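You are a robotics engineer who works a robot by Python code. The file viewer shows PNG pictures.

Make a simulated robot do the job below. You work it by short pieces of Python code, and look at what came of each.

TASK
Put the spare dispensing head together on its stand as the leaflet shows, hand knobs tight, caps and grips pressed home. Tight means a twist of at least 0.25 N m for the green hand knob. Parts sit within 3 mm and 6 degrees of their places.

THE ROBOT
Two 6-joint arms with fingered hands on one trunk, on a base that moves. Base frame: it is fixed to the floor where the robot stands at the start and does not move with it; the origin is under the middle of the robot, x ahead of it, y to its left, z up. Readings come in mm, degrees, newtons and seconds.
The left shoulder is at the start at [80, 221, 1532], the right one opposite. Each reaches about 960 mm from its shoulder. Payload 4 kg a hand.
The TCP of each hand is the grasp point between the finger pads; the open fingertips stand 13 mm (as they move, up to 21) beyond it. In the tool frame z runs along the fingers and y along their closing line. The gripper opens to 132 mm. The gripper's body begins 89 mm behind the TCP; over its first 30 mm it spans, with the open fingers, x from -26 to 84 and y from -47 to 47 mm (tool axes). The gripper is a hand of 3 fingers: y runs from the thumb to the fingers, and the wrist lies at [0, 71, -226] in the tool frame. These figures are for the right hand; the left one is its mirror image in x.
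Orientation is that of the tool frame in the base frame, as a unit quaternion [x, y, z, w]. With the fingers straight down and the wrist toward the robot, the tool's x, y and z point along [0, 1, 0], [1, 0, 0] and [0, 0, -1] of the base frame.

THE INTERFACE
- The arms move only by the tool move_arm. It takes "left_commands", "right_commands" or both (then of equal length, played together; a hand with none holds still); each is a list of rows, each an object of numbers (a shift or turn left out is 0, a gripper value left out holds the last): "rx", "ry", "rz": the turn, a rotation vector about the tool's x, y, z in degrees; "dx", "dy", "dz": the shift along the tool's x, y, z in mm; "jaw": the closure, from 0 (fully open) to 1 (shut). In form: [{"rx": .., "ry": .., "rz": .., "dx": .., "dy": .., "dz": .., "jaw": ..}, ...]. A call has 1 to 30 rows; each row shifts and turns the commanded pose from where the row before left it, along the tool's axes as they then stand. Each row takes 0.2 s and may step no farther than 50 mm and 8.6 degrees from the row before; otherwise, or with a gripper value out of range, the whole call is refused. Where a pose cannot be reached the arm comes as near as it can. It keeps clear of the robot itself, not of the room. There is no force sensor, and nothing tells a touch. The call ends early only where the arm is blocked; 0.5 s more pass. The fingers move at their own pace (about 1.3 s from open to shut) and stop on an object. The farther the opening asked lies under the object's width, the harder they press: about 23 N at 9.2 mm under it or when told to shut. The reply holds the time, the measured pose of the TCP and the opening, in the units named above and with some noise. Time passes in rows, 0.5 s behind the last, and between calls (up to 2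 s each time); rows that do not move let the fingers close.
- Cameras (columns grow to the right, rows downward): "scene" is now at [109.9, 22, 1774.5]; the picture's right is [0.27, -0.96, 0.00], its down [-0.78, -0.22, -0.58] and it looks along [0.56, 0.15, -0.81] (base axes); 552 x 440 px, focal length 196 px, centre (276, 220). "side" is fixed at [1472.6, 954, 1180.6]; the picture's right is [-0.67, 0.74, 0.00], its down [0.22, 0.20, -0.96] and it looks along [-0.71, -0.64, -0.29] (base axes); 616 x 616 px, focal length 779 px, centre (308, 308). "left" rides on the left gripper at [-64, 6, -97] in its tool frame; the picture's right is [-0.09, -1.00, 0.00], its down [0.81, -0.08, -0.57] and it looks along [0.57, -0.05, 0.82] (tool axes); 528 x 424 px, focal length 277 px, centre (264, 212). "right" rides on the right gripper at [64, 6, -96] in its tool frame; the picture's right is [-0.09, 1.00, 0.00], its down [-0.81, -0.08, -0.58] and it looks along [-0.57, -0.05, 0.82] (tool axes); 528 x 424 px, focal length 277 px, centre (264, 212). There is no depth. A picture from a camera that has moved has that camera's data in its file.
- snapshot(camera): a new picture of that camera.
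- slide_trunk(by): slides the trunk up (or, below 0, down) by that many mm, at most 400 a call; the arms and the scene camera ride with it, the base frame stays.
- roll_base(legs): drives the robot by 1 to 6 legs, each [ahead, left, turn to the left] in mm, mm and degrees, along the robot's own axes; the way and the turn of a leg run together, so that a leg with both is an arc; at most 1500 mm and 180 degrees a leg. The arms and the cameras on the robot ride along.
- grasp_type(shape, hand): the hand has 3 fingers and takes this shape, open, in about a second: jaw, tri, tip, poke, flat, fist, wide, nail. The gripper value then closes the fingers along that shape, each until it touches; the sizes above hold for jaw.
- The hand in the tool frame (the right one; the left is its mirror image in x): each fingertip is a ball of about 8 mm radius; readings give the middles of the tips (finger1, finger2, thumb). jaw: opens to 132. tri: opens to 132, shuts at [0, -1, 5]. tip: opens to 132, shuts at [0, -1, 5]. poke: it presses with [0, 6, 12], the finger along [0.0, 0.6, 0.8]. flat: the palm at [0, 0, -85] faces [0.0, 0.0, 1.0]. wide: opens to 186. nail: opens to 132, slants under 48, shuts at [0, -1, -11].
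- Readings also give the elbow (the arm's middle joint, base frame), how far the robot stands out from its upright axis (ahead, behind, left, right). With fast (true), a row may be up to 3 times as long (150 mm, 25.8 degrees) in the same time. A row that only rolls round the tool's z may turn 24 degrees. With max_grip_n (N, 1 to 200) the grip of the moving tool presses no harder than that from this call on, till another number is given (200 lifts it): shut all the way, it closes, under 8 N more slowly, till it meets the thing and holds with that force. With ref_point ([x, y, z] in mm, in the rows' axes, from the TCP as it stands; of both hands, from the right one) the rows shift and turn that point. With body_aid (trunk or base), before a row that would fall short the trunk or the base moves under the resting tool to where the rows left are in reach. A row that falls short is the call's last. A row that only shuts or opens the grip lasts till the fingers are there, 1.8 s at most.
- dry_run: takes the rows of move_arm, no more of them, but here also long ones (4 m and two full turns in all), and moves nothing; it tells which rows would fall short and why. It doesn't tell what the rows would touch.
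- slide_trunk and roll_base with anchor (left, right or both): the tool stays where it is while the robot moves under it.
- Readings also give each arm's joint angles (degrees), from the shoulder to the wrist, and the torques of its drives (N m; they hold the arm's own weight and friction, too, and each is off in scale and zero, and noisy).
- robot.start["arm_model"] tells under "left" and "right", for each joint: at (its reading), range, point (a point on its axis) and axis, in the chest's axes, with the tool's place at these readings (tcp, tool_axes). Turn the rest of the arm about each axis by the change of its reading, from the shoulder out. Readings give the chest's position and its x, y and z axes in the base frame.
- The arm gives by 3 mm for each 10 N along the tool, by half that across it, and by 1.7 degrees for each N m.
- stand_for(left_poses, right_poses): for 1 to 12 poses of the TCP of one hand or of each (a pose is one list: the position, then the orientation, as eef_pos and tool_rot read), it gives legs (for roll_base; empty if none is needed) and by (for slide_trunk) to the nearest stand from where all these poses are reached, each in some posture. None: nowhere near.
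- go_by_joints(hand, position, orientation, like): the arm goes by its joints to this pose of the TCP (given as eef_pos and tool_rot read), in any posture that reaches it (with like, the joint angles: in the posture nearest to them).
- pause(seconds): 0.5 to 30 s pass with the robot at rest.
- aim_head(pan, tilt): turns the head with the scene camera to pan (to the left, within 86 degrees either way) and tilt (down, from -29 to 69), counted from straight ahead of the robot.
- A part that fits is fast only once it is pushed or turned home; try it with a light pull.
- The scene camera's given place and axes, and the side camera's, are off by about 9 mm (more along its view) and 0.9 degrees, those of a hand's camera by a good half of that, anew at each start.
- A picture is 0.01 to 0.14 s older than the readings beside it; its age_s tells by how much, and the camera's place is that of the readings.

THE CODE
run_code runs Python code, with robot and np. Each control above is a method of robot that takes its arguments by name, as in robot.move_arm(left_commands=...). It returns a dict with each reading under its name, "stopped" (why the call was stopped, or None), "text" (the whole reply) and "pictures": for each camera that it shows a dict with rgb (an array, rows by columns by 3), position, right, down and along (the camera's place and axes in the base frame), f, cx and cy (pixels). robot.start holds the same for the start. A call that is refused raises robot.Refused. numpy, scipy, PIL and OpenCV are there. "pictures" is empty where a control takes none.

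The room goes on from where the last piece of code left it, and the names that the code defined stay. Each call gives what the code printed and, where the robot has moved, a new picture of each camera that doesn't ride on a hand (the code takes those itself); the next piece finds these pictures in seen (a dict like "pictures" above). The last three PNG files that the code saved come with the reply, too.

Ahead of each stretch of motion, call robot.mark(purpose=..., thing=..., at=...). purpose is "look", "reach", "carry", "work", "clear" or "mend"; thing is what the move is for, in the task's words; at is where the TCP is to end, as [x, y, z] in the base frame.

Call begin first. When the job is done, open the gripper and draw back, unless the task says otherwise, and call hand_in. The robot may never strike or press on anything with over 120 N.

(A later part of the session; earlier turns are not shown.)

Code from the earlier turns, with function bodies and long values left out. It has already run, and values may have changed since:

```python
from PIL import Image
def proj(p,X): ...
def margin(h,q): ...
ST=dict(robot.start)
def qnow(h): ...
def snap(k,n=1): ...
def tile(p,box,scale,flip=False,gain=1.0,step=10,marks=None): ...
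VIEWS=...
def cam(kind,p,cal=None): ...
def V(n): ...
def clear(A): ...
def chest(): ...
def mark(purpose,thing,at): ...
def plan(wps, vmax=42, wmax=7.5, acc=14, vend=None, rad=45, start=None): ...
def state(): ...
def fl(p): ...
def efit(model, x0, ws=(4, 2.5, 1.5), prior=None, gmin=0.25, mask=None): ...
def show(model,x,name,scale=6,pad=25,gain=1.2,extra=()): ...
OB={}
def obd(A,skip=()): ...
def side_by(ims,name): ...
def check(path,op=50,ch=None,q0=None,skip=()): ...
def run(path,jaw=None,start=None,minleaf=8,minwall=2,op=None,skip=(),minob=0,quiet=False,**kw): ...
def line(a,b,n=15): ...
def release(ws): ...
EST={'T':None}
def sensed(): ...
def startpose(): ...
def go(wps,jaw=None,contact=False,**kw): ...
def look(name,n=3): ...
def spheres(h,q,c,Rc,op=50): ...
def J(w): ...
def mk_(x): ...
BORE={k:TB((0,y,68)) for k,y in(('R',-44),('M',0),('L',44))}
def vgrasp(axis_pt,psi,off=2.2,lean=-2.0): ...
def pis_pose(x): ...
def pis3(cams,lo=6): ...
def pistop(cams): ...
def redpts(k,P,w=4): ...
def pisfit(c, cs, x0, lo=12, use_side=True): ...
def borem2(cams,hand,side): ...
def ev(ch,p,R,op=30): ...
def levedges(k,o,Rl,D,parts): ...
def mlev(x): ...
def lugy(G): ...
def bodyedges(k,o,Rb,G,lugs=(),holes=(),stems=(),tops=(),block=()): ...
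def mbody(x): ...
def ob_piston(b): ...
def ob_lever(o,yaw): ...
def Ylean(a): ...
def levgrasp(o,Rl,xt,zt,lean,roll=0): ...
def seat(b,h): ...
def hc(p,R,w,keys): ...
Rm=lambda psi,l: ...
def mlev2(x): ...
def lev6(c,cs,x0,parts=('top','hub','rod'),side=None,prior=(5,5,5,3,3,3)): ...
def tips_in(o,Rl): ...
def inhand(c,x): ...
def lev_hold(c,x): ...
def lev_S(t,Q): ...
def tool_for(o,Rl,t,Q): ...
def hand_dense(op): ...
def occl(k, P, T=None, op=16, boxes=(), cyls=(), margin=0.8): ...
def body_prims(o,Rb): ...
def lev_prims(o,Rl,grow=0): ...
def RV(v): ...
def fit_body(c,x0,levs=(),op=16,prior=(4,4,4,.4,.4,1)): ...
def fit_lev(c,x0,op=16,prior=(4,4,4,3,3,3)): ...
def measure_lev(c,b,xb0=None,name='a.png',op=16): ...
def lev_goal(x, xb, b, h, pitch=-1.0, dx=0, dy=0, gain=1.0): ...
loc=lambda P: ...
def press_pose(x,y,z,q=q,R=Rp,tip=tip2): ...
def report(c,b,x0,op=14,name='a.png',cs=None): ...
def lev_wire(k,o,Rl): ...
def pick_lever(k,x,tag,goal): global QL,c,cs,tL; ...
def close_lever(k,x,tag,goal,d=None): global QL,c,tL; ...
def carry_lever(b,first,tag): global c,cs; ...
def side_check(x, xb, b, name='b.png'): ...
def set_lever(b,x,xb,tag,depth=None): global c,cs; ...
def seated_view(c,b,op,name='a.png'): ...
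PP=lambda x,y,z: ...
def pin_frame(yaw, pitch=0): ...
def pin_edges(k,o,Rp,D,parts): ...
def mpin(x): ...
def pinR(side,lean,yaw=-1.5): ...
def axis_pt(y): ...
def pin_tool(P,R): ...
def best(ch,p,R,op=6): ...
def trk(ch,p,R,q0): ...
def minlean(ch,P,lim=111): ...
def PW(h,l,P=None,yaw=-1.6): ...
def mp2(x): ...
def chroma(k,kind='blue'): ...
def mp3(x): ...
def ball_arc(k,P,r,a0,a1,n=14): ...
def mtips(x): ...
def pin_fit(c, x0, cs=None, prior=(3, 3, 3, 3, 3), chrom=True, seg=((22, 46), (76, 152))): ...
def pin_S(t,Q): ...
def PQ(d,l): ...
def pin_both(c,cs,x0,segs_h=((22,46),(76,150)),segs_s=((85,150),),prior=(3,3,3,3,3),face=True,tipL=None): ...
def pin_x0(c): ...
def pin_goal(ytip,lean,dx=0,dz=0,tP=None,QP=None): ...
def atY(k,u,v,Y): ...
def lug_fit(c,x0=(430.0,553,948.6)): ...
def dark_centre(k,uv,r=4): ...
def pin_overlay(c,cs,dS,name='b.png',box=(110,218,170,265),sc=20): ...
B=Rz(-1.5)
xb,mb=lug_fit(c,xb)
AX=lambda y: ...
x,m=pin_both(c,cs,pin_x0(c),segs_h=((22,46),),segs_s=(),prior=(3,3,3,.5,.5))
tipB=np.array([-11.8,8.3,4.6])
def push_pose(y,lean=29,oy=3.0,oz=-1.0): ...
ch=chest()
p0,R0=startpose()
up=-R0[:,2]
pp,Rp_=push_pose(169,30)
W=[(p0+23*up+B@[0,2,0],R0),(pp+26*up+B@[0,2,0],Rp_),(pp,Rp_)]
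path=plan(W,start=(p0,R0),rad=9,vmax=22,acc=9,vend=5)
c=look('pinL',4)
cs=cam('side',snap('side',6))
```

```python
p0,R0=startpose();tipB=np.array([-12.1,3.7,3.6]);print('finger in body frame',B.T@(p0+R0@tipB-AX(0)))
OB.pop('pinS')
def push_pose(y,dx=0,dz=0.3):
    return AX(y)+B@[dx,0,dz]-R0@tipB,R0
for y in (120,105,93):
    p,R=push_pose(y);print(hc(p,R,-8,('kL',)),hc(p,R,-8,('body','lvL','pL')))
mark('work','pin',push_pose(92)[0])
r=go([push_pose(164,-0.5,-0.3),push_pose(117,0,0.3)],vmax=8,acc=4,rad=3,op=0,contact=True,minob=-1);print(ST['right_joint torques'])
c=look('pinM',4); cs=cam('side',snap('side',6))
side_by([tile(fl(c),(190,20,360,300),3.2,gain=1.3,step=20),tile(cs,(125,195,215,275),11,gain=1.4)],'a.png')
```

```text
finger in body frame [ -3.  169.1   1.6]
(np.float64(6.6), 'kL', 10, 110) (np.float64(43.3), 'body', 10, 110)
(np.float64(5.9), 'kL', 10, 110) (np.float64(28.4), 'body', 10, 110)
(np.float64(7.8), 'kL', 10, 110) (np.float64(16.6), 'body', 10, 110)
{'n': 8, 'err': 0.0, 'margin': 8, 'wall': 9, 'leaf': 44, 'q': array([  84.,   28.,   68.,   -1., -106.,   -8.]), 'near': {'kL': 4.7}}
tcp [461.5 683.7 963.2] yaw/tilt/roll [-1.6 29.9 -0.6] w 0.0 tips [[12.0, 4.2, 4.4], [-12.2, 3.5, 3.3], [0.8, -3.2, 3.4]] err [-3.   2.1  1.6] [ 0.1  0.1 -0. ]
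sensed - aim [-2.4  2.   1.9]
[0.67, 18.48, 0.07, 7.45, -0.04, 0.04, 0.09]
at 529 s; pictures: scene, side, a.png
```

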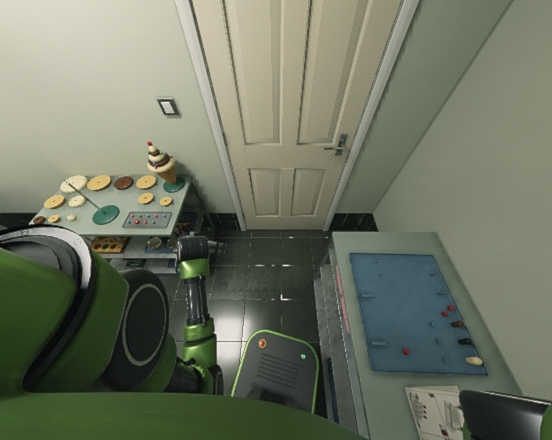

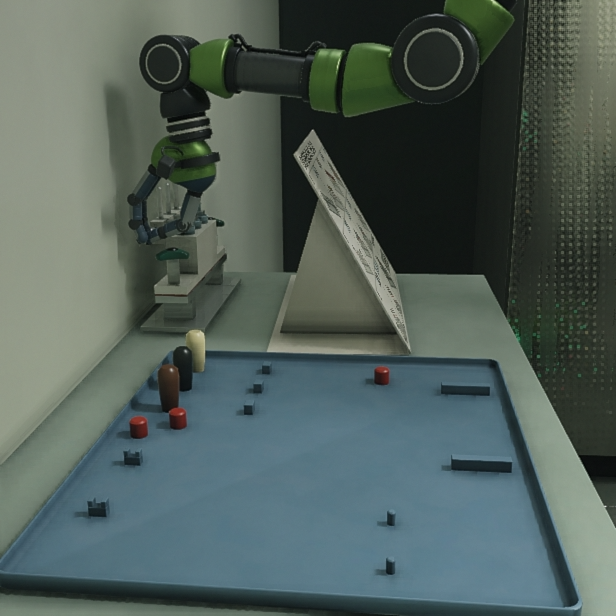

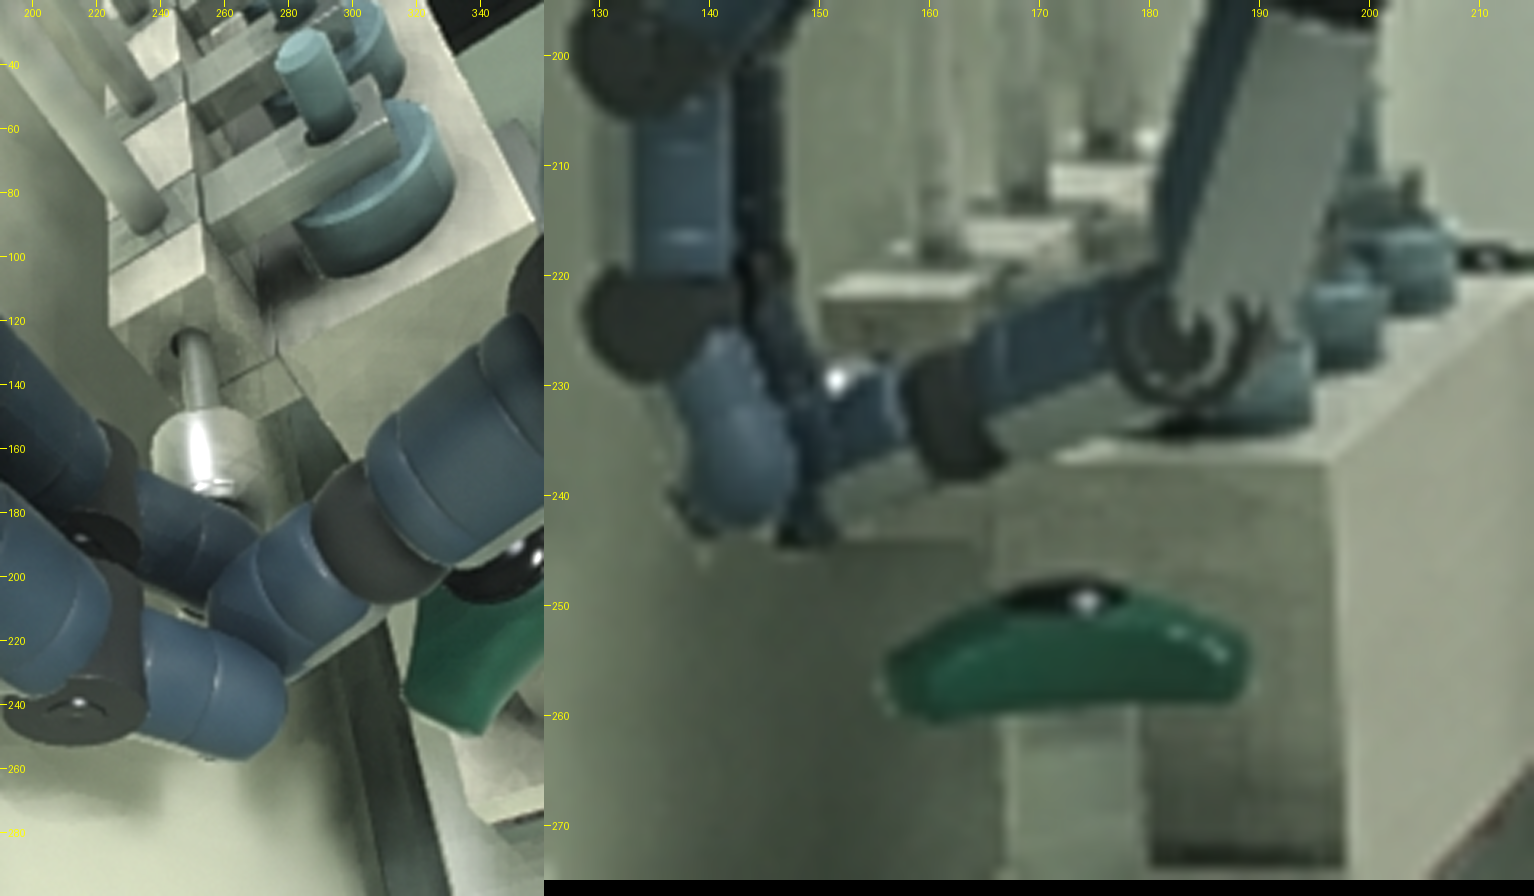

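```python
import inspect
c=look('pinX')
Image.fromarray(c['rgb']).resize((1056,848),Image.BICUBIC).save('a.png')
print(state())
```

```text
tcp [461.5 683.7 963.2] yaw/tilt/roll [-1.6 29.9 -0.6] w 0.0 tips [[12.0, 4.2, 4.4], [-12.2, 3.5, 3.3], [0.8, -3.2, 3.4]]
at 529 s; pictures: a.png
```

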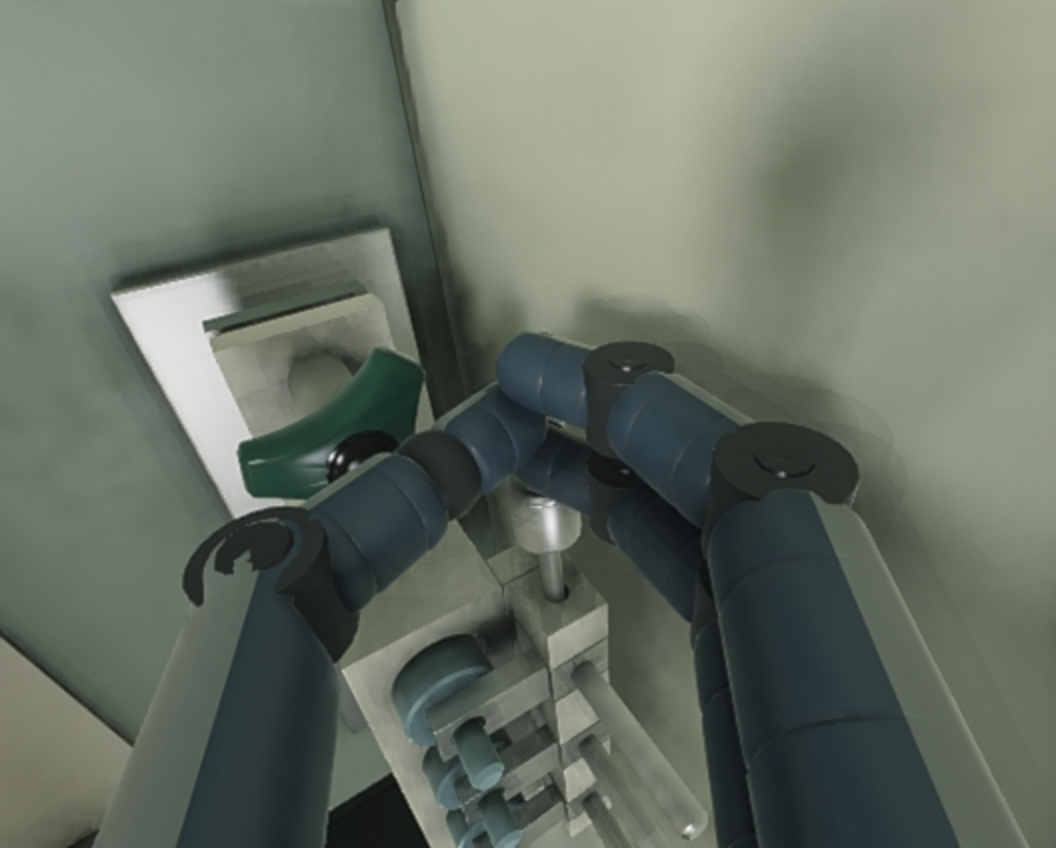

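```python
print(tipB, R0, startpose()[0], sensed()[0])
for y in (117,105,93,90):
    p,R=push_pose(y,1,-0.7)
    print(y,p,[hc(p,R,0,[k]) for k in ('kL','body','pL','lvL')])
st=startpose();path=plan([push_pose(92,1,-0.7)],start=st,vmax=6);print(check(path,0))
print(np.array(ST['right_joint torques']))
```

```text
[-12.1   3.7   3.6] [[ 0.   0.9  0.5]
 [ 1.  -0.  -0. ]
 [ 0.   0.5 -0.9]] [464.6 681.6 961.6] [462.2 683.6 963.5]
117 [465.6 681.6 960.6] [(np.float64(3.8), 'kL', 8, 111), (np.float64(40.8), 'body', 8, 111), (np.float64(59.9), 'pL', 8, 111), (np.float64(56.7), 'lvL', 8, 111)]
105 [465.3 669.6 960.6] [(np.float64(3.7), 'kL', 8, 111), (np.float64(29.0), 'body', 8, 111), (np.float64(48.0), 'pL', 8, 111), (np.float64(44.9), 'lvL', 8, 111)]
93 [464.9 657.6 960.6] [(np.float64(5.4), 'kL', 8, 110), (np.float64(17.0), 'body', 8, 110), (np.float64(36.1), 'pL', 8, 110), (np.float64(32.9), 'lvL', 8, 110)]
90 [464.9 654.6 960.6] [(np.float64(6.9), 'kL', 8, 110), (np.float64(14.0), 'body', 8, 110), (np.float64(33.1), 'pL', 8, 110), (np.float64(29.9), 'lvL', 8, 110)]
{'n': 5, 'err': 0.0, 'margin': 9, 'wall': 8, 'leaf': 46, 'q': array([  87.,   29.,   67.,   -2., -105.,  -11.]), 'near': {'kL': 4.1}}
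[ 0.7 18.5  0.1  7.5 -0.   0.   0.1]
at 529 s; pictures: none, as the robot has not moved
```

```python
p,R=push_pose(94,1,-0.5)
mark('work','pin',p)
r=go([(p,R)],vmax=7,op=0,contact=True,minob=-1)
print(np.array(ST['right_joint torques']))
c=look('pinY')
I=tile(c,(200,190,380,400),5,gain=1.2,marks=[proj(c,AX(68)),proj(c,AX(85.6))]);I.save('a.png')
```

```text
{'n': 4, 'err': 0.0, 'margin': 9, 'wall': 8, 'leaf': 46, 'q': array([  87.,   29.,   67.,   -2., -105.,  -10.]), 'near': {'kL': 4.2}}
tcp [465.1 659.3 961.8] yaw/tilt/roll [-1.6 29.9 -0.6] w 0.0 tips [[12.0, 4.2, 4.4], [-12.2, 3.5, 3.3], [0.1, -3.6, 3.1]] err [0.2 0.7 1. ] [ 0.1  0.1 -0. ]
sensed - aim [-0.7 -0.3  1.3]
[ 0.6 19.6 -0.1  7.1 -0.   0.1  0.1]
at 530 s; pictures: scene, side, a.png
```

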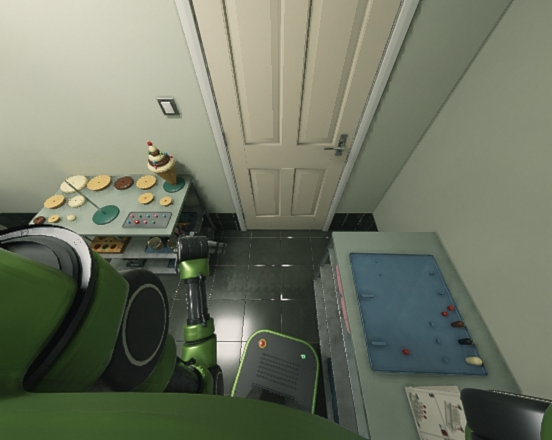

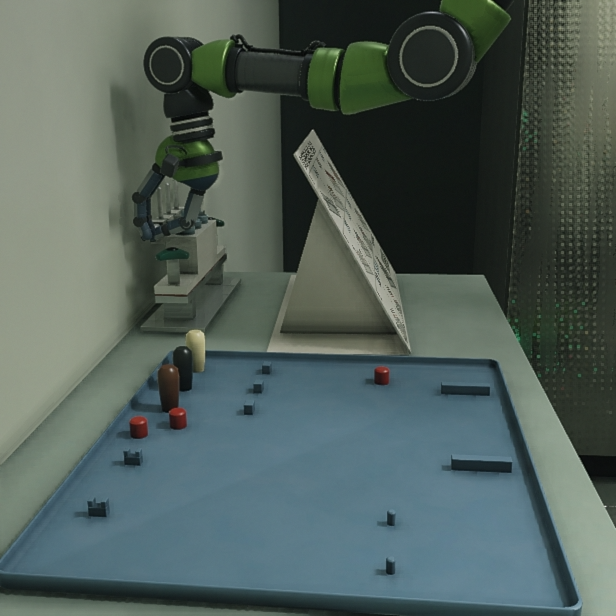

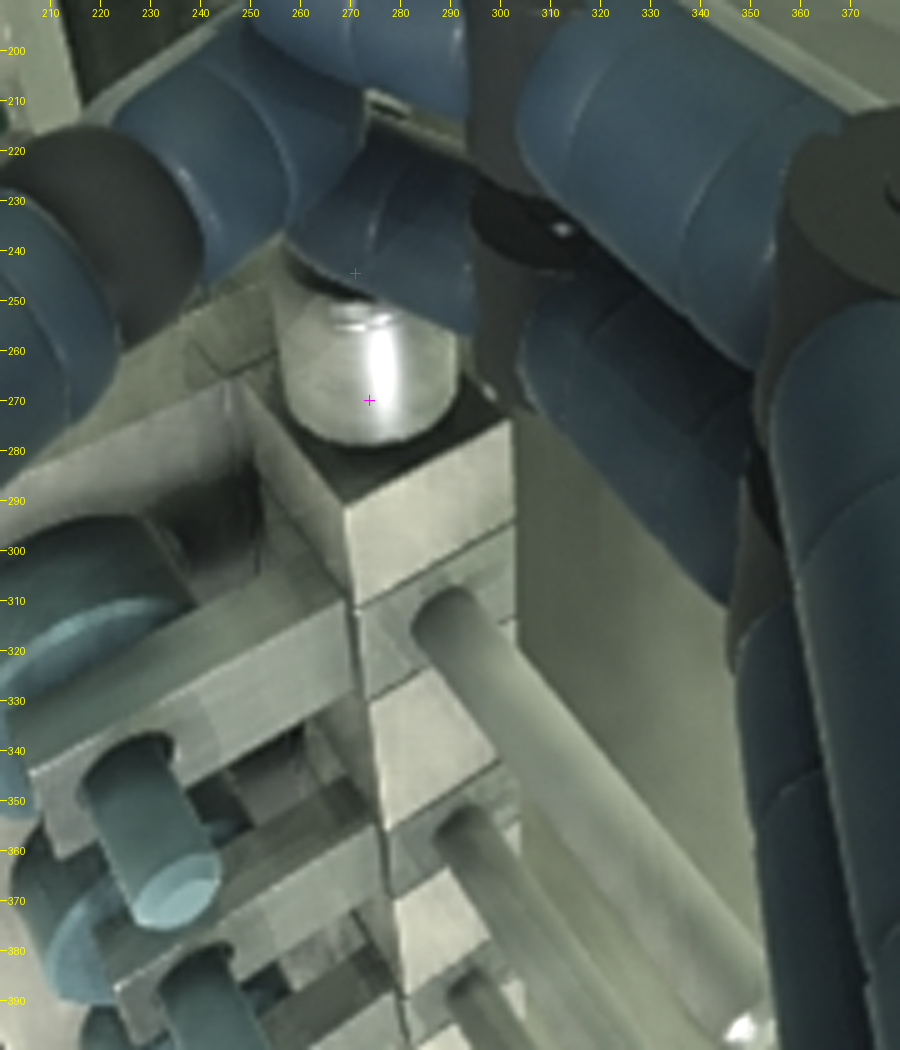

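```python
p,R=push_pose(88.5,1,-0.5)
mark('work','pin',p)
r=go([(p,R)],vmax=3,op=0,contact=True,minob=-1)
print(np.array(ST['right_joint torques']))
c2=look('pinZ')
c=V('pinY')
side_by([tile(k,(230,220,330,320),8,gain=1.2) for k in (c,c2)],'a.png')
```

```text
{'n': 2, 'err': 0.0, 'margin': 10, 'wall': 8, 'leaf': 47, 'q': array([  87.,   29.,   66.,   -2., -105.,  -11.]), 'near': {'kL': 6.4}}
tcp [463.6 655.2 961.1] yaw/tilt/roll [-1.4 30.  -0.4] w 0.0 tips [[12.0, 4.2, 4.4], [-12.2, 3.5, 3.3], [0.7, -4.3, 2.7]] err [-1.2  2.1  0.3] [0.1 0.  0.2]
sensed - aim [-1.3  1.5  0.3]
[ 2.5 18.6 -0.2  7.3 -0.8  0.1  0.4]
at 531 s; pictures: scene, side, a.png
```

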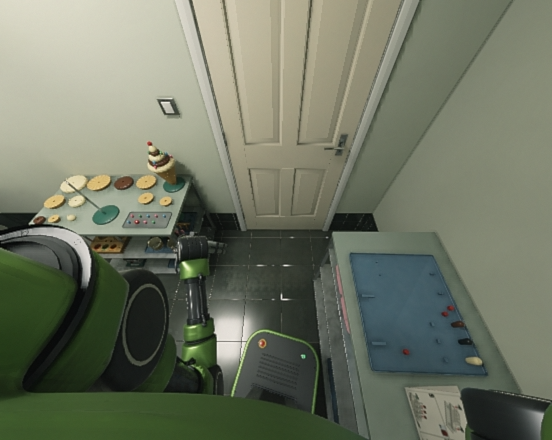

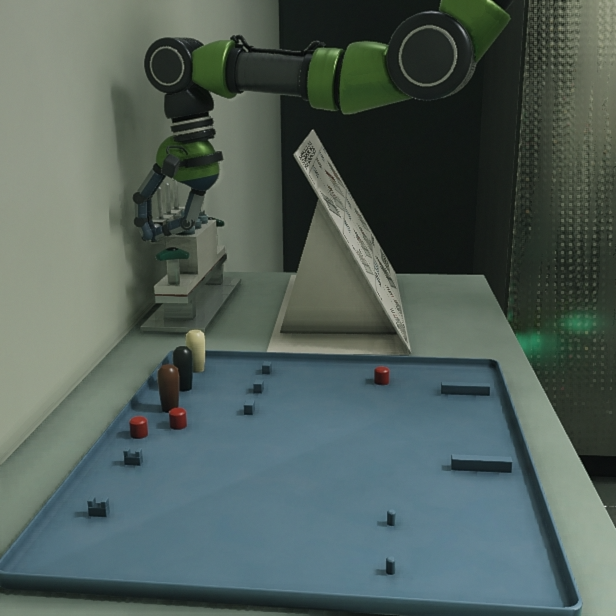

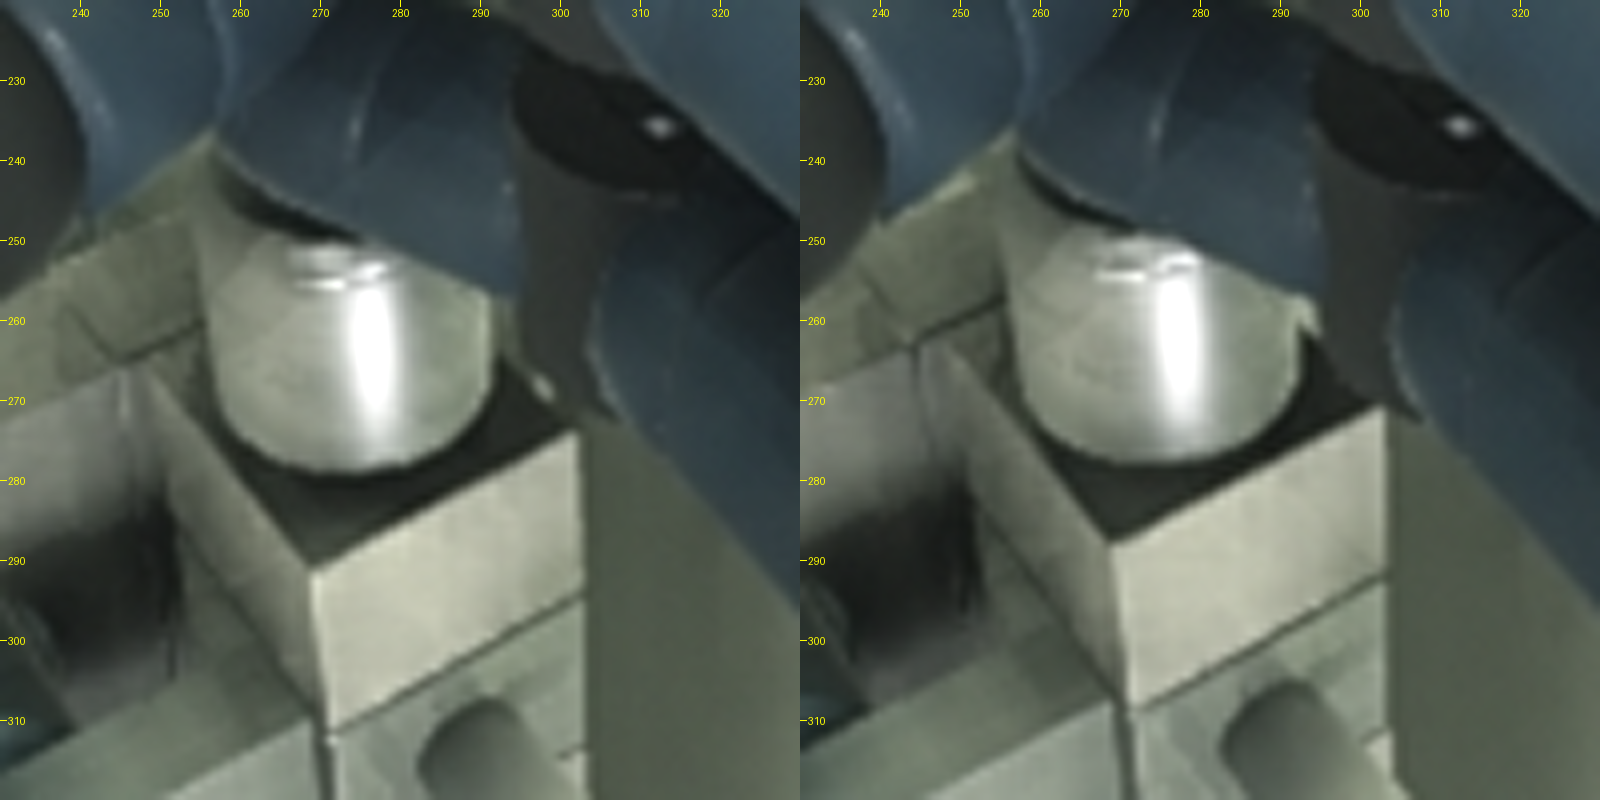

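```python
def headgap(c,name):
    o0=np.array([429.9,553.4,948.6])
    def ml(x):
        o=o0+np.array(x[:3]);T=lambda P:np.asarray(P,float)@B.T+o
        M=[(c,T(line((28,68,22.3),(45,68,22.3)))),(c,T(line((26.3,68,21),(26.3,68,3)))),(c,T(line((26.3,66.5,22.3),(26.3,54,22.3)))),(c,T(line((46.3,66.5,22.3),(46.3,54,22.3)))),(c,T(line((28,52.7,22.3),(45,52.7,22.3)))),(c,T(line((46.3,68,21),(46.3,68,14),6)))]
        return M
    x=efit(ml,[0,0,0],ws=(5,3,2,1.2),prior=[4,4,4]);print('lug',x,efit.info)
    o=o0+x;Ry_=B@np.array([[1,0,0],[0,0,1],[0,-1,0.]])
    def mh(y):
        P=o+B@np.array([36.3+y[2],68+y[0],11.4]);t=np.radians(np.linspace(35,200,24))
        C=P+(np.c_[np.cos(t),0*t,np.sin(t)]*y[1])@B.T
        return [(c,C)]
    y=efit(mh,[0.5,8.9,0],ws=(3,2,1.2),prior=[4,.3,.3]);print('gap,r,dx',y,efit.info)
    show(lambda _:ml(x)+mh(y),0,name,scale=9,pad=12)
headgap(V('pinY'),'a.png');headgap(V('pinZ'),'b.png')
```

```text
lug [ 1.1 -1.  -1.4] n 81/81 med 0.18
gap,r,dx [2.3 9.  0.1] n 24/24 med 0.10
lug [ 1.2 -4.2 -1.2] n 81/81 med 0.17
gap,r,dx [0.8 9.1 0.3] n 24/24 med 0.12
at 531 s; pictures: a.png, b.png
```

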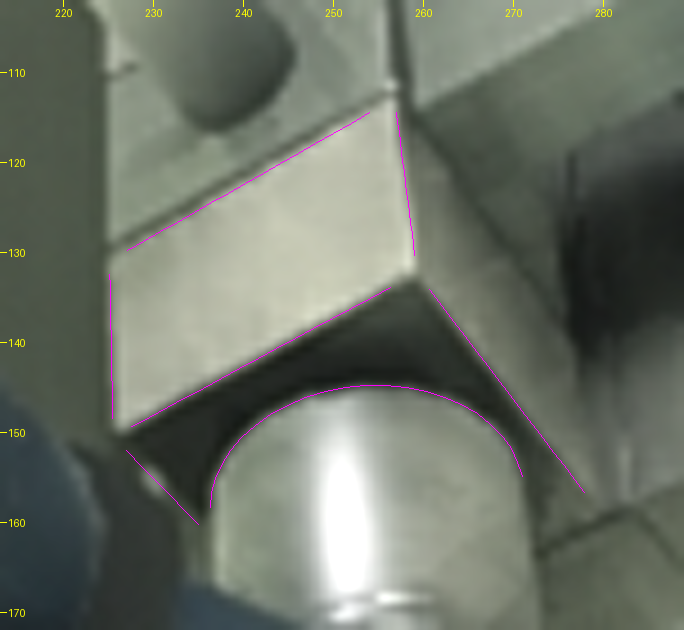

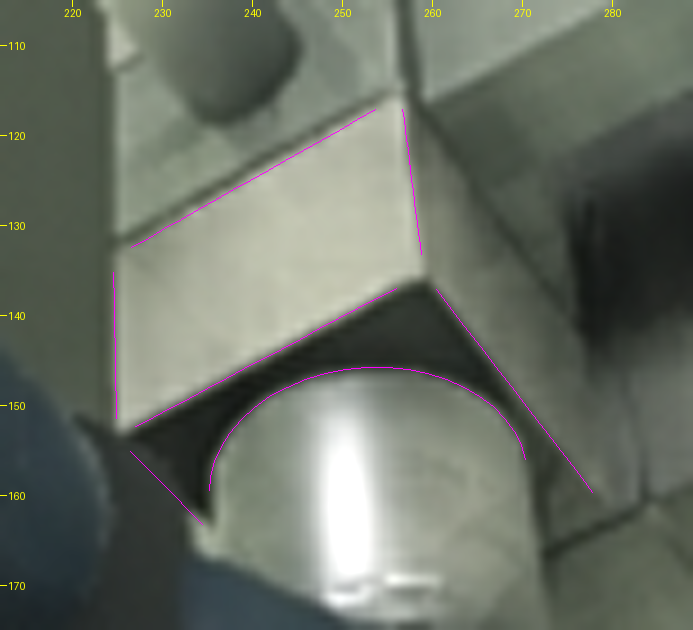

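```python
p,R=push_pose(82.5,1,-0.5)
mark('work','pin',p)
r=go([(p,R)],vmax=3,op=0,contact=True,minob=-1)
print(np.array(ST['right_joint torques']))
c3_=look('pinW');headgap(c3_,'b.png')
side_by([tile(k,(230,220,330,320),8,gain=1.2) for k in (V('pinZ'),c3_)],'a.png')
```

```text
{'n': 2, 'err': 0.0, 'margin': 10, 'wall': 8, 'leaf': 47, 'q': array([  88.,   29.,   66.,   -2., -105.,  -12.]), 'near': {'body': 6.5, 'kL': 8.5}}
tcp [463.5 656.6 962.1] yaw/tilt/roll [-1.2 30.1 -0.2] w 0.0 tips [[12.0, 4.2, 4.4], [-12.2, 3.5, 3.3], [0.7, -4.3, 2.7]] err [-1.2  9.5  1.3] [ 0.2 -0.1  0.5]
sensed - aim [-1.5  8.2  0.9]
[ 7.6 21.  -0.2  7.6 -2.6  0.5  1.2]
lug [ 1.  -8.6 -1.1] n 79/81 med 0.15
gap,r,dx [0.7 9.1 0.2] n 24/24 med 0.07
at 532 s; pictures: scene, side, b.png, a.png
```

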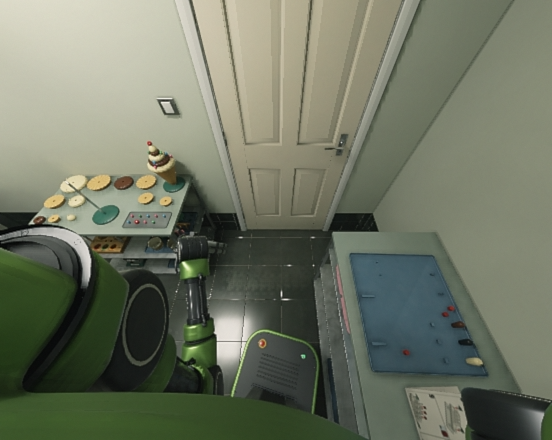

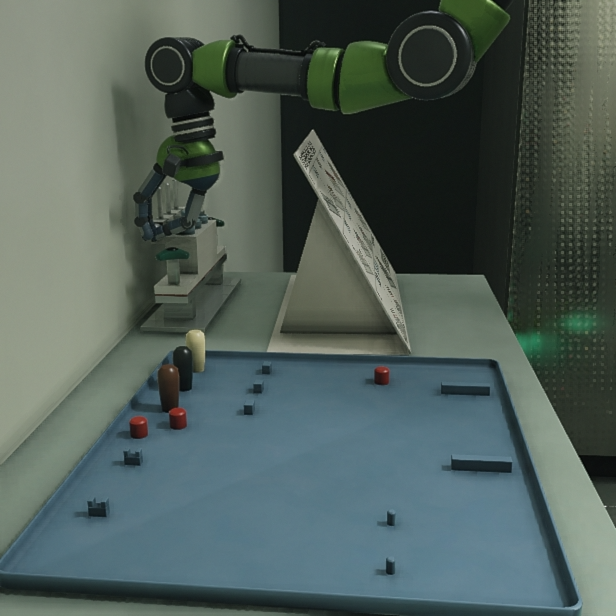

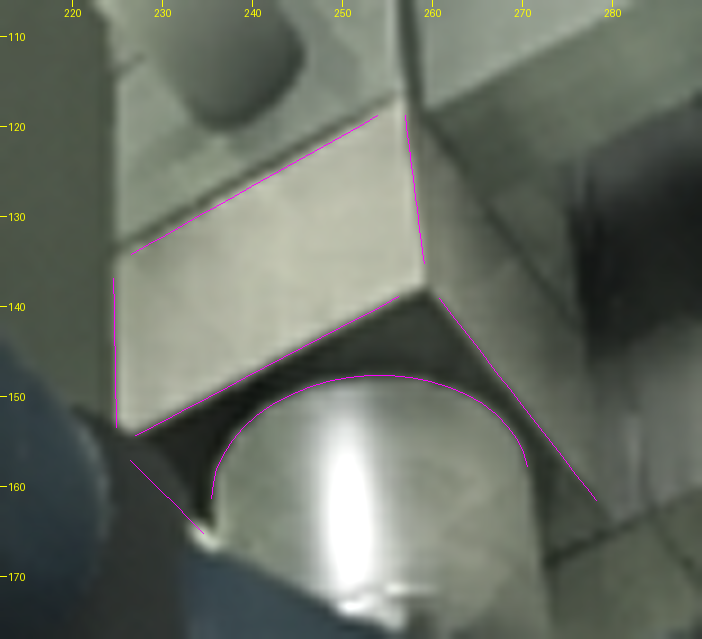

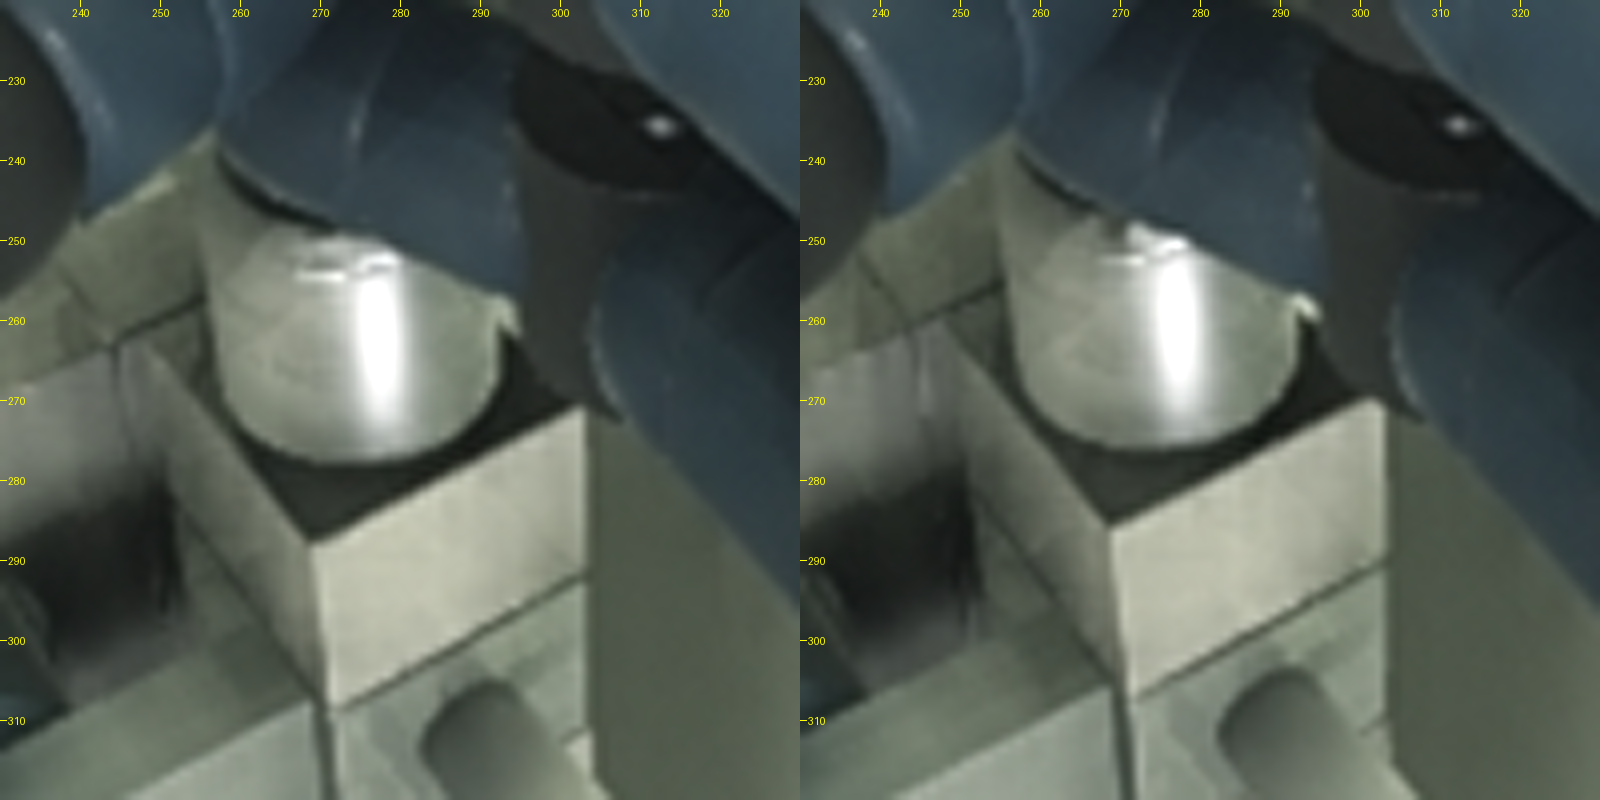

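```python
OB['pin']=[('b',*AX(76.8)[:2],9,9,-1.5,951,969)]
print(list(VIEWS.keys()))
import os,glob
print(sorted(glob.glob('*.png'),key=os.path.getmtime))
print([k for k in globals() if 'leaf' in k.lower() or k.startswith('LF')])
```

```text
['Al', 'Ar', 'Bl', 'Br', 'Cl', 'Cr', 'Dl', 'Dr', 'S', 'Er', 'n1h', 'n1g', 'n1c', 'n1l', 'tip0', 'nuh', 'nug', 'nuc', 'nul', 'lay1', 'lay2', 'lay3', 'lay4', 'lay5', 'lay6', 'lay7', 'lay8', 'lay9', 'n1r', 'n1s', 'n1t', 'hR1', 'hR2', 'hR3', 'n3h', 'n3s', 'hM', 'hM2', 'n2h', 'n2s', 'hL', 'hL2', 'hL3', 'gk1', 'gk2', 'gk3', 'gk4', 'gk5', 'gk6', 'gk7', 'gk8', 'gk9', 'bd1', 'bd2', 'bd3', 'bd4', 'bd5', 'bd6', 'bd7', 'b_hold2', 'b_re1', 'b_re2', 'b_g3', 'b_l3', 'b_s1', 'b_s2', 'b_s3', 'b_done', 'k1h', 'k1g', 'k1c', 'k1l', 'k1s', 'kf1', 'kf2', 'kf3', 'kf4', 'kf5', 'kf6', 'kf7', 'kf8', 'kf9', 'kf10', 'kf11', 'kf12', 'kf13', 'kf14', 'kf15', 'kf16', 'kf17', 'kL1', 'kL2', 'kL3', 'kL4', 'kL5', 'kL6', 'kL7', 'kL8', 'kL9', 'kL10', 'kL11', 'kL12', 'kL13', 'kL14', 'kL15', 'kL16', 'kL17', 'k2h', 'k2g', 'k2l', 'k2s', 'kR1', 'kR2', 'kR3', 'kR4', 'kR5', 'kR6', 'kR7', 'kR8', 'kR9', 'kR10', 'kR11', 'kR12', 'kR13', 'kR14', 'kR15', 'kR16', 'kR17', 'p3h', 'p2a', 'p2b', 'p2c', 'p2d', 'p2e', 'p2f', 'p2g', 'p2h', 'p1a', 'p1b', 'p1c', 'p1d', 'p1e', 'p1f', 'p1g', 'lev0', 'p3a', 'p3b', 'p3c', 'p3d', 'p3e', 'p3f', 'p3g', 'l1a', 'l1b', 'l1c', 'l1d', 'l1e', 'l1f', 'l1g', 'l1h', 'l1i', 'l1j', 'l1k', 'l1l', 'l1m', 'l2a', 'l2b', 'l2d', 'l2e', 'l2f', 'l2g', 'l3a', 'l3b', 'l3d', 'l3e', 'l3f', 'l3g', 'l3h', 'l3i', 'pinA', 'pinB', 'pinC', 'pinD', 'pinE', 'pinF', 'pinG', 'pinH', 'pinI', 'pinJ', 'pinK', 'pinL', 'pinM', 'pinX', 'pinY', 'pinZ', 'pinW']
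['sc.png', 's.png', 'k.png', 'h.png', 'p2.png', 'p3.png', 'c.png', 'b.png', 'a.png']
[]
at 532 s; pictures: none, as the robot has not moved
```

```python
ims=[]
for n in ['Al','Ar','Bl','Br','Cl','Cr','Dl','Dr']:
    k=V(n);ims.append(Image.fromarray(k['rgb']))
O=Image.new('RGB',(528*4,424*2))
for i,I in enumerate(ims):O.paste(I,(528*(i%4),424*(i//4)))
O.save('a.png')
```

```text
at 532 s; pictures: none, as the robot has not moved
```

View /tmp/a.png

```text
The path /tmp/a.png does not exist. Please provide a valid path.
```

```python
O.resize((1584,636),Image.LANCZOS).save('b.png');print(os.getcwd())
```

```text
/workdir/runs/start0
at 532 s; pictures: b.png
```

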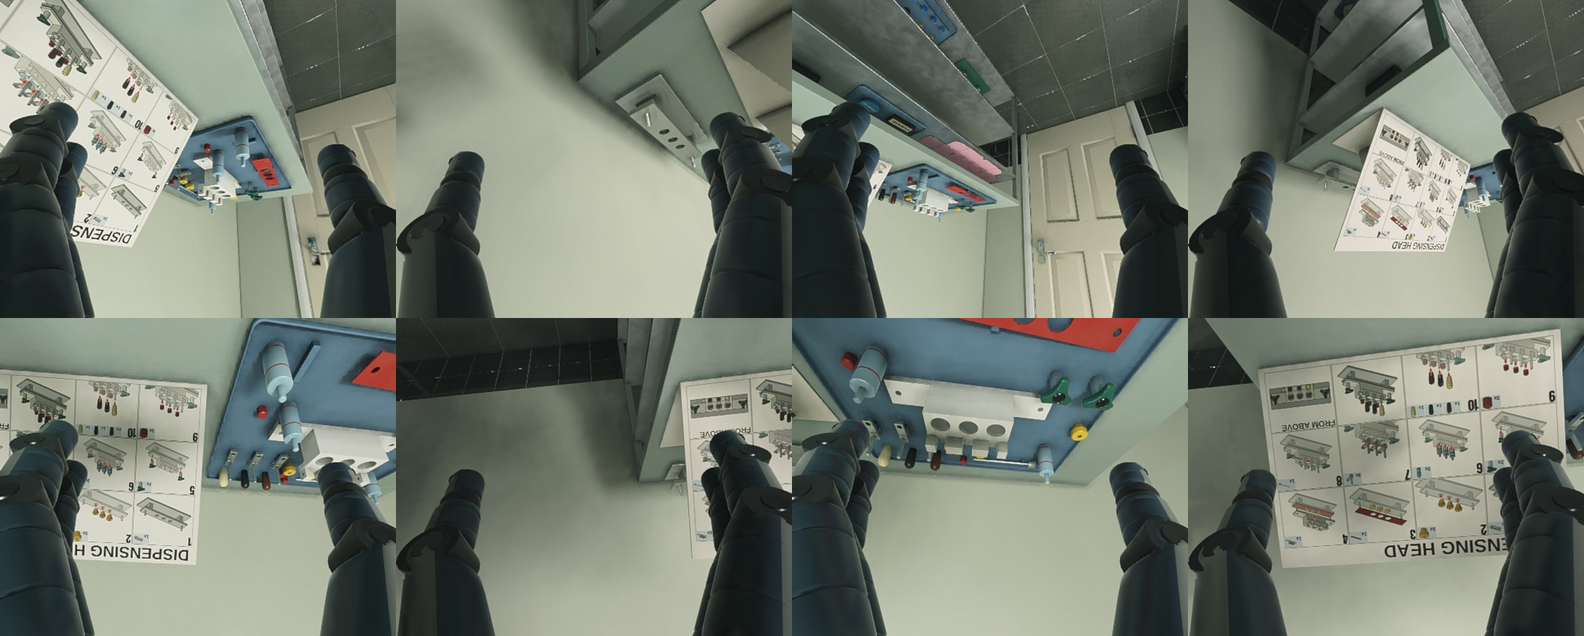

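```python
k=fl(V('Dr'));tile(k,(20,240,450,415),3.6,gain=1.25,step=50).save('a.png')
k=fl(V('Al'));tile(k,(270,230,528,424),5,gain=1.1,step=50).save('b.png')
```

```text
at 532 s; pictures: a.png, b.png
```

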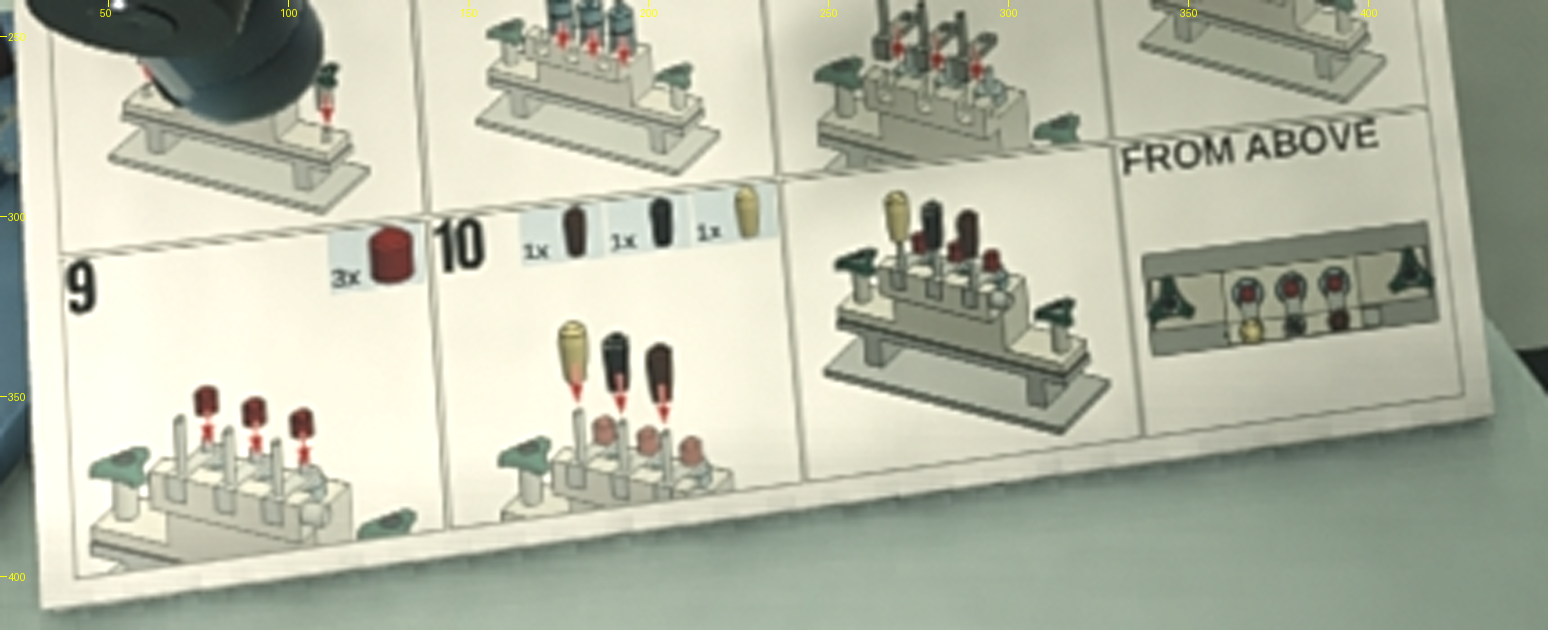

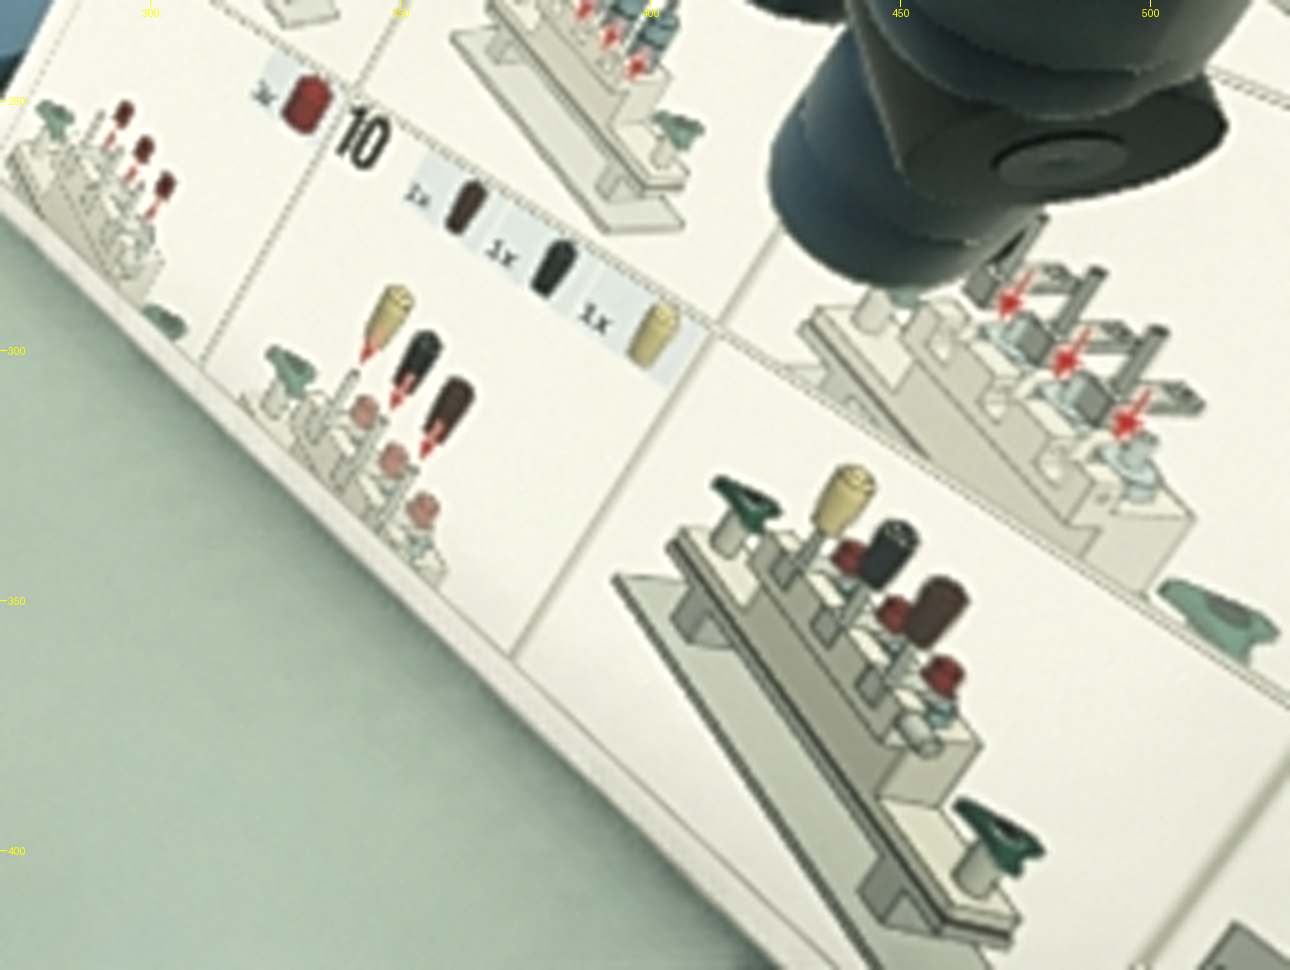

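```python
ch=chest();print(ch[0],qnow('right'))
CAP={k:np.array(OB[k][0][1:3],float) for k in('c1','c2','c3')}
GR={k:np.array(OB[k][0][1:3],float) for k in('gBr','gBk','gCr')}
for k in CAP:
    print(k)
    for psi in range(60,200,12):
        p,R=vgrasp([*CAP[k],839],psi)
        keys=[j for j in ('c1','c2','c3','gBr','gBk','gCr','rim','rails','cradles') if j!=k]
        print('  ',psi,ev(ch,p,R),hc(p,R,26,keys),hc(p,R,26,[j for j in keys if j not in('c1','c2')])[:2])
print('place')
for b in 'RML':
    for psi in range(72,160,12):
        p,R=vgrasp(BORE[b]+[0,0,34],psi)
        keys=[j for j in ('pR','pM','pL','lvR','lvM','lvL','body','kL','kR','pin') if j!='p'+b]
        print(b,psi,ev(ch,p,R),hc(p,R,12,keys),hc(p,R,24,keys)[:2])
```

```text
[-365.8  756.6 1509. ] [  87.6   28.9   66.4   -1.5 -105.2  -11.9]
c1
   60      x       (np.float64(-3.6), 'gBr', 72, 212) (np.float64(-3.6), 'gBr')
   72      x       (np.float64(-9.4), 'gBr', 78, 212) (np.float64(-9.4), 'gBr')
   84      x       (np.float64(-7.9), 'gBr', 83, 215) (np.float64(-7.9), 'gBr')
   96      x       (np.float64(0.8), 'rim', 79, 221) (np.float64(0.8), 'rim')
   108      x       (np.float64(0.8), 'rim', 77, 227) (np.float64(0.8), 'rim')
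   120      x       (np.float64(-3.0), 'rim', 77, 217) (np.float64(-3.0), 'rim')
   132 m24 l99 j 39 (np.float64(-4.8), 'rim', 78, 209) (np.float64(-4.8), 'rim')
   144 m33 l99 j 34 (np.float64(-4.8), 'rim', 70, 205) (np.float64(-4.8), 'rim')
   156 m39 l99 j 31 (np.float64(-4.6), 'rim', 65, 204) (np.float64(-4.6), 'rim')
   168 m44 l99 j 28 (np.float64(-4.0), 'rim', 61, 207) (np.float64(-4.0), 'rim')
   180 m35 l99 j 26 (np.float64(-3.8), 'rim', 60, 214) (np.float64(-3.8), 'rim')
   192 m16 l99 j 25 (np.float64(-4.4), 'c2', 61, 223) (np.float64(-4.2), 'rim')
c2
   60      x       (np.float64(-4.4), 'c1', 107, 179) (np.float64(16.9), 'gBr')
   72      x       (np.float64(-1.7), 'c1', 114, 178) (np.float64(10.0), 'gBr')
   84 m17 l99 j 43 (np.float64(2.3), 'gBr', 118, 180) (np.float64(2.3), 'gBr')
   96 m27 l99 j 37 (np.float64(-7.0), 'gBr', 115, 185) (np.float64(-7.0), 'gBr')
   108 m30 l99 j 33 (np.float64(-16.3), 'gBr', 113, 192) (np.float64(-16.3), 'gBr')
   120 m35 l99 j 29 (np.float64(-17.1), 'gBr', 112, 185) (np.float64(-17.1), 'gBr')
   132 m41 l99 j 26 (np.float64(-7.8), 'gBr', 113, 176) (np.float64(-7.8), 'gBr')
   144 m47 l99 j 23 (np.float64(1.5), 'gBr', 105, 170) (np.float64(1.5), 'gBr')
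   156 m54 l99 j 21 (np.float64(9.4), 'gBr', 100, 168) (np.float64(9.4), 'gBr')
   168 m47 l99 j 19 (np.float64(11.7), 'c1', 96, 170) (np.float64(14.7), 'rim')
   180 m32 l99 j 18 (np.float64(5.4), 'c1', 95, 176) (np.float64(14.3), 'rim')
   192 m14 l99 j 17 (np.float64(-0.3), 'c1', 97, 185) (np.float64(15.0), 'rim')
c3
   60      x       (np.float64(21.6), 'rim', 320, 40) (np.float64(21.6), 'rim')
   72 m 1 l31 j -7 (np.float64(19.3), 'rim', 326, 33) (np.float64(19.3), 'rim')
   84 m 6 l28 j -8 (np.float64(18.3), 'rim', 330, 30) (np.float64(18.3), 'rim')
   96 m12 l28 j-10 (np.float64(18.5), 'rim', 327, 30) (np.float64(18.5), 'rim')
   108 m19 l33 j-12 (np.float64(19.9), 'rim', 325, 34) (np.float64(19.9), 'rim')
   120 m26 l41 j-13 (np.float64(22.5), 'rim', 325, 42) (np.float64(22.5), 'rim')
   132 m33 l51 j-15 (np.float64(26.2), 'rails', 325, 51) (np.float64(26.2), 'rails')
   144 m42 l54 j-17 (np.float64(24.7), 'rails', 318, 54) (np.float64(24.7), 'rails')
   156 m43 l42 j-19 (np.float64(26.3), 'rails', 312, 43) (np.float64(26.3), 'rails')
   168 m42 l30 j-20 (np.float64(26.6), 'rails', 309, 31) (np.float64(26.6), 'rails')
   180 m27 l20 j-21 (np.float64(24.7), 'rails', 308, 21) (np.float64(24.7), 'rails')
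   192 m 8 l15 j-22 (np.float64(25.9), 'rails', 309, 16) (np.float64(25.9), 'rails')
place
R 72 m12 l81 j 40 (np.float64(-0.1), 'lvM', 27, 91) (np.float64(0.2), 'lvM')
R 84 m12 l74 j 37 (np.float64(6.0), 'lvR', 31, 88) (np.float64(4.3), 'pM')
R 96 m11 l68 j 35 (np.float64(5.4), 'pM', 28, 88) (np.float64(3.4), 'pM')
R 108 m10 l65 j 33 (np.float64(3.2), 'pM', 26, 91) (np.float64(2.0), 'pM')
R 120 m10 l63 j 31 (np.float64(4.0), 'pM', 26, 97) (np.float64(3.6), 'pM')
R 132 m 8 l63 j 30 (np.float64(5.5), 'lvR', 27, 105) (np.float64(7.0), 'body')
R 144 m 5 l64 j 29 (np.float64(5.0), 'lvR', 22, 116) (np.float64(5.1), 'body')
R 156      x       (np.float64(0.0), 'lvR', 17, 128) (np.float64(0.1), 'lvR')
M 72 m16 l73 j 37 (np.float64(-0.1), 'lvL', 26, 92) (np.float64(0.2), 'lvL')
M 84 m16 l68 j 35 (np.float64(6.0), 'lvM', 31, 89) (np.float64(3.3), 'pR')
M 96 m15 l62 j 32 (np.float64(5.4), 'pL', 27, 89) (np.float64(3.4), 'pL')
M 108 m15 l59 j 30 (np.float64(3.2), 'pL', 25, 92) (np.float64(2.0), 'pL')
M 120 m14 l59 j 28 (np.float64(-4.6), 'lvR', 25, 98) (np.float64(-3.7), 'lvR')
M 132 m13 l59 j 27 (np.float64(-6.0), 'lvR', 26, 106) (np.float64(-4.7), 'lvR')
M 144 m 9 l61 j 26 (np.float64(0.9), 'lvR', 21, 117) (np.float64(1.6), 'lvR')
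M 156      x       (np.float64(0.0), 'lvM', 16, 129) (np.float64(0.1), 'lvM')
L 72 m17 l67 j 35 (np.float64(5.8), 'lvL', 26, 94) (np.float64(5.8), 'pM')
L 84 m20 l63 j 33 (np.float64(6.0), 'lvL', 30, 91) (np.float64(3.3), 'pM')
L 96 m20 l58 j 30 (np.float64(6.5), 'lvL', 27, 91) (np.float64(3.6), 'pM')
L 108 m19 l56 j 28 (np.float64(4.1), 'lvM', 25, 93) (np.float64(4.9), 'lvM')
L 120 m18 l56 j 27 (np.float64(-4.6), 'lvM', 24, 99) (np.float64(-3.7), 'lvM')
L 132 m17 l57 j 25 (np.float64(-6.0), 'lvM', 25, 108) (np.float64(-4.7), 'lvM')
L 144 m14 l58 j 24 (np.float64(0.9), 'lvM', 21, 118) (np.float64(1.6), 'lvM')
L 156 m 0 l60 j 24 (np.float64(0.0), 'lvL', 15, 130) (np.float64(0.1), 'lvL')
at 532 s; pictures: none, as the robot has not moved
```

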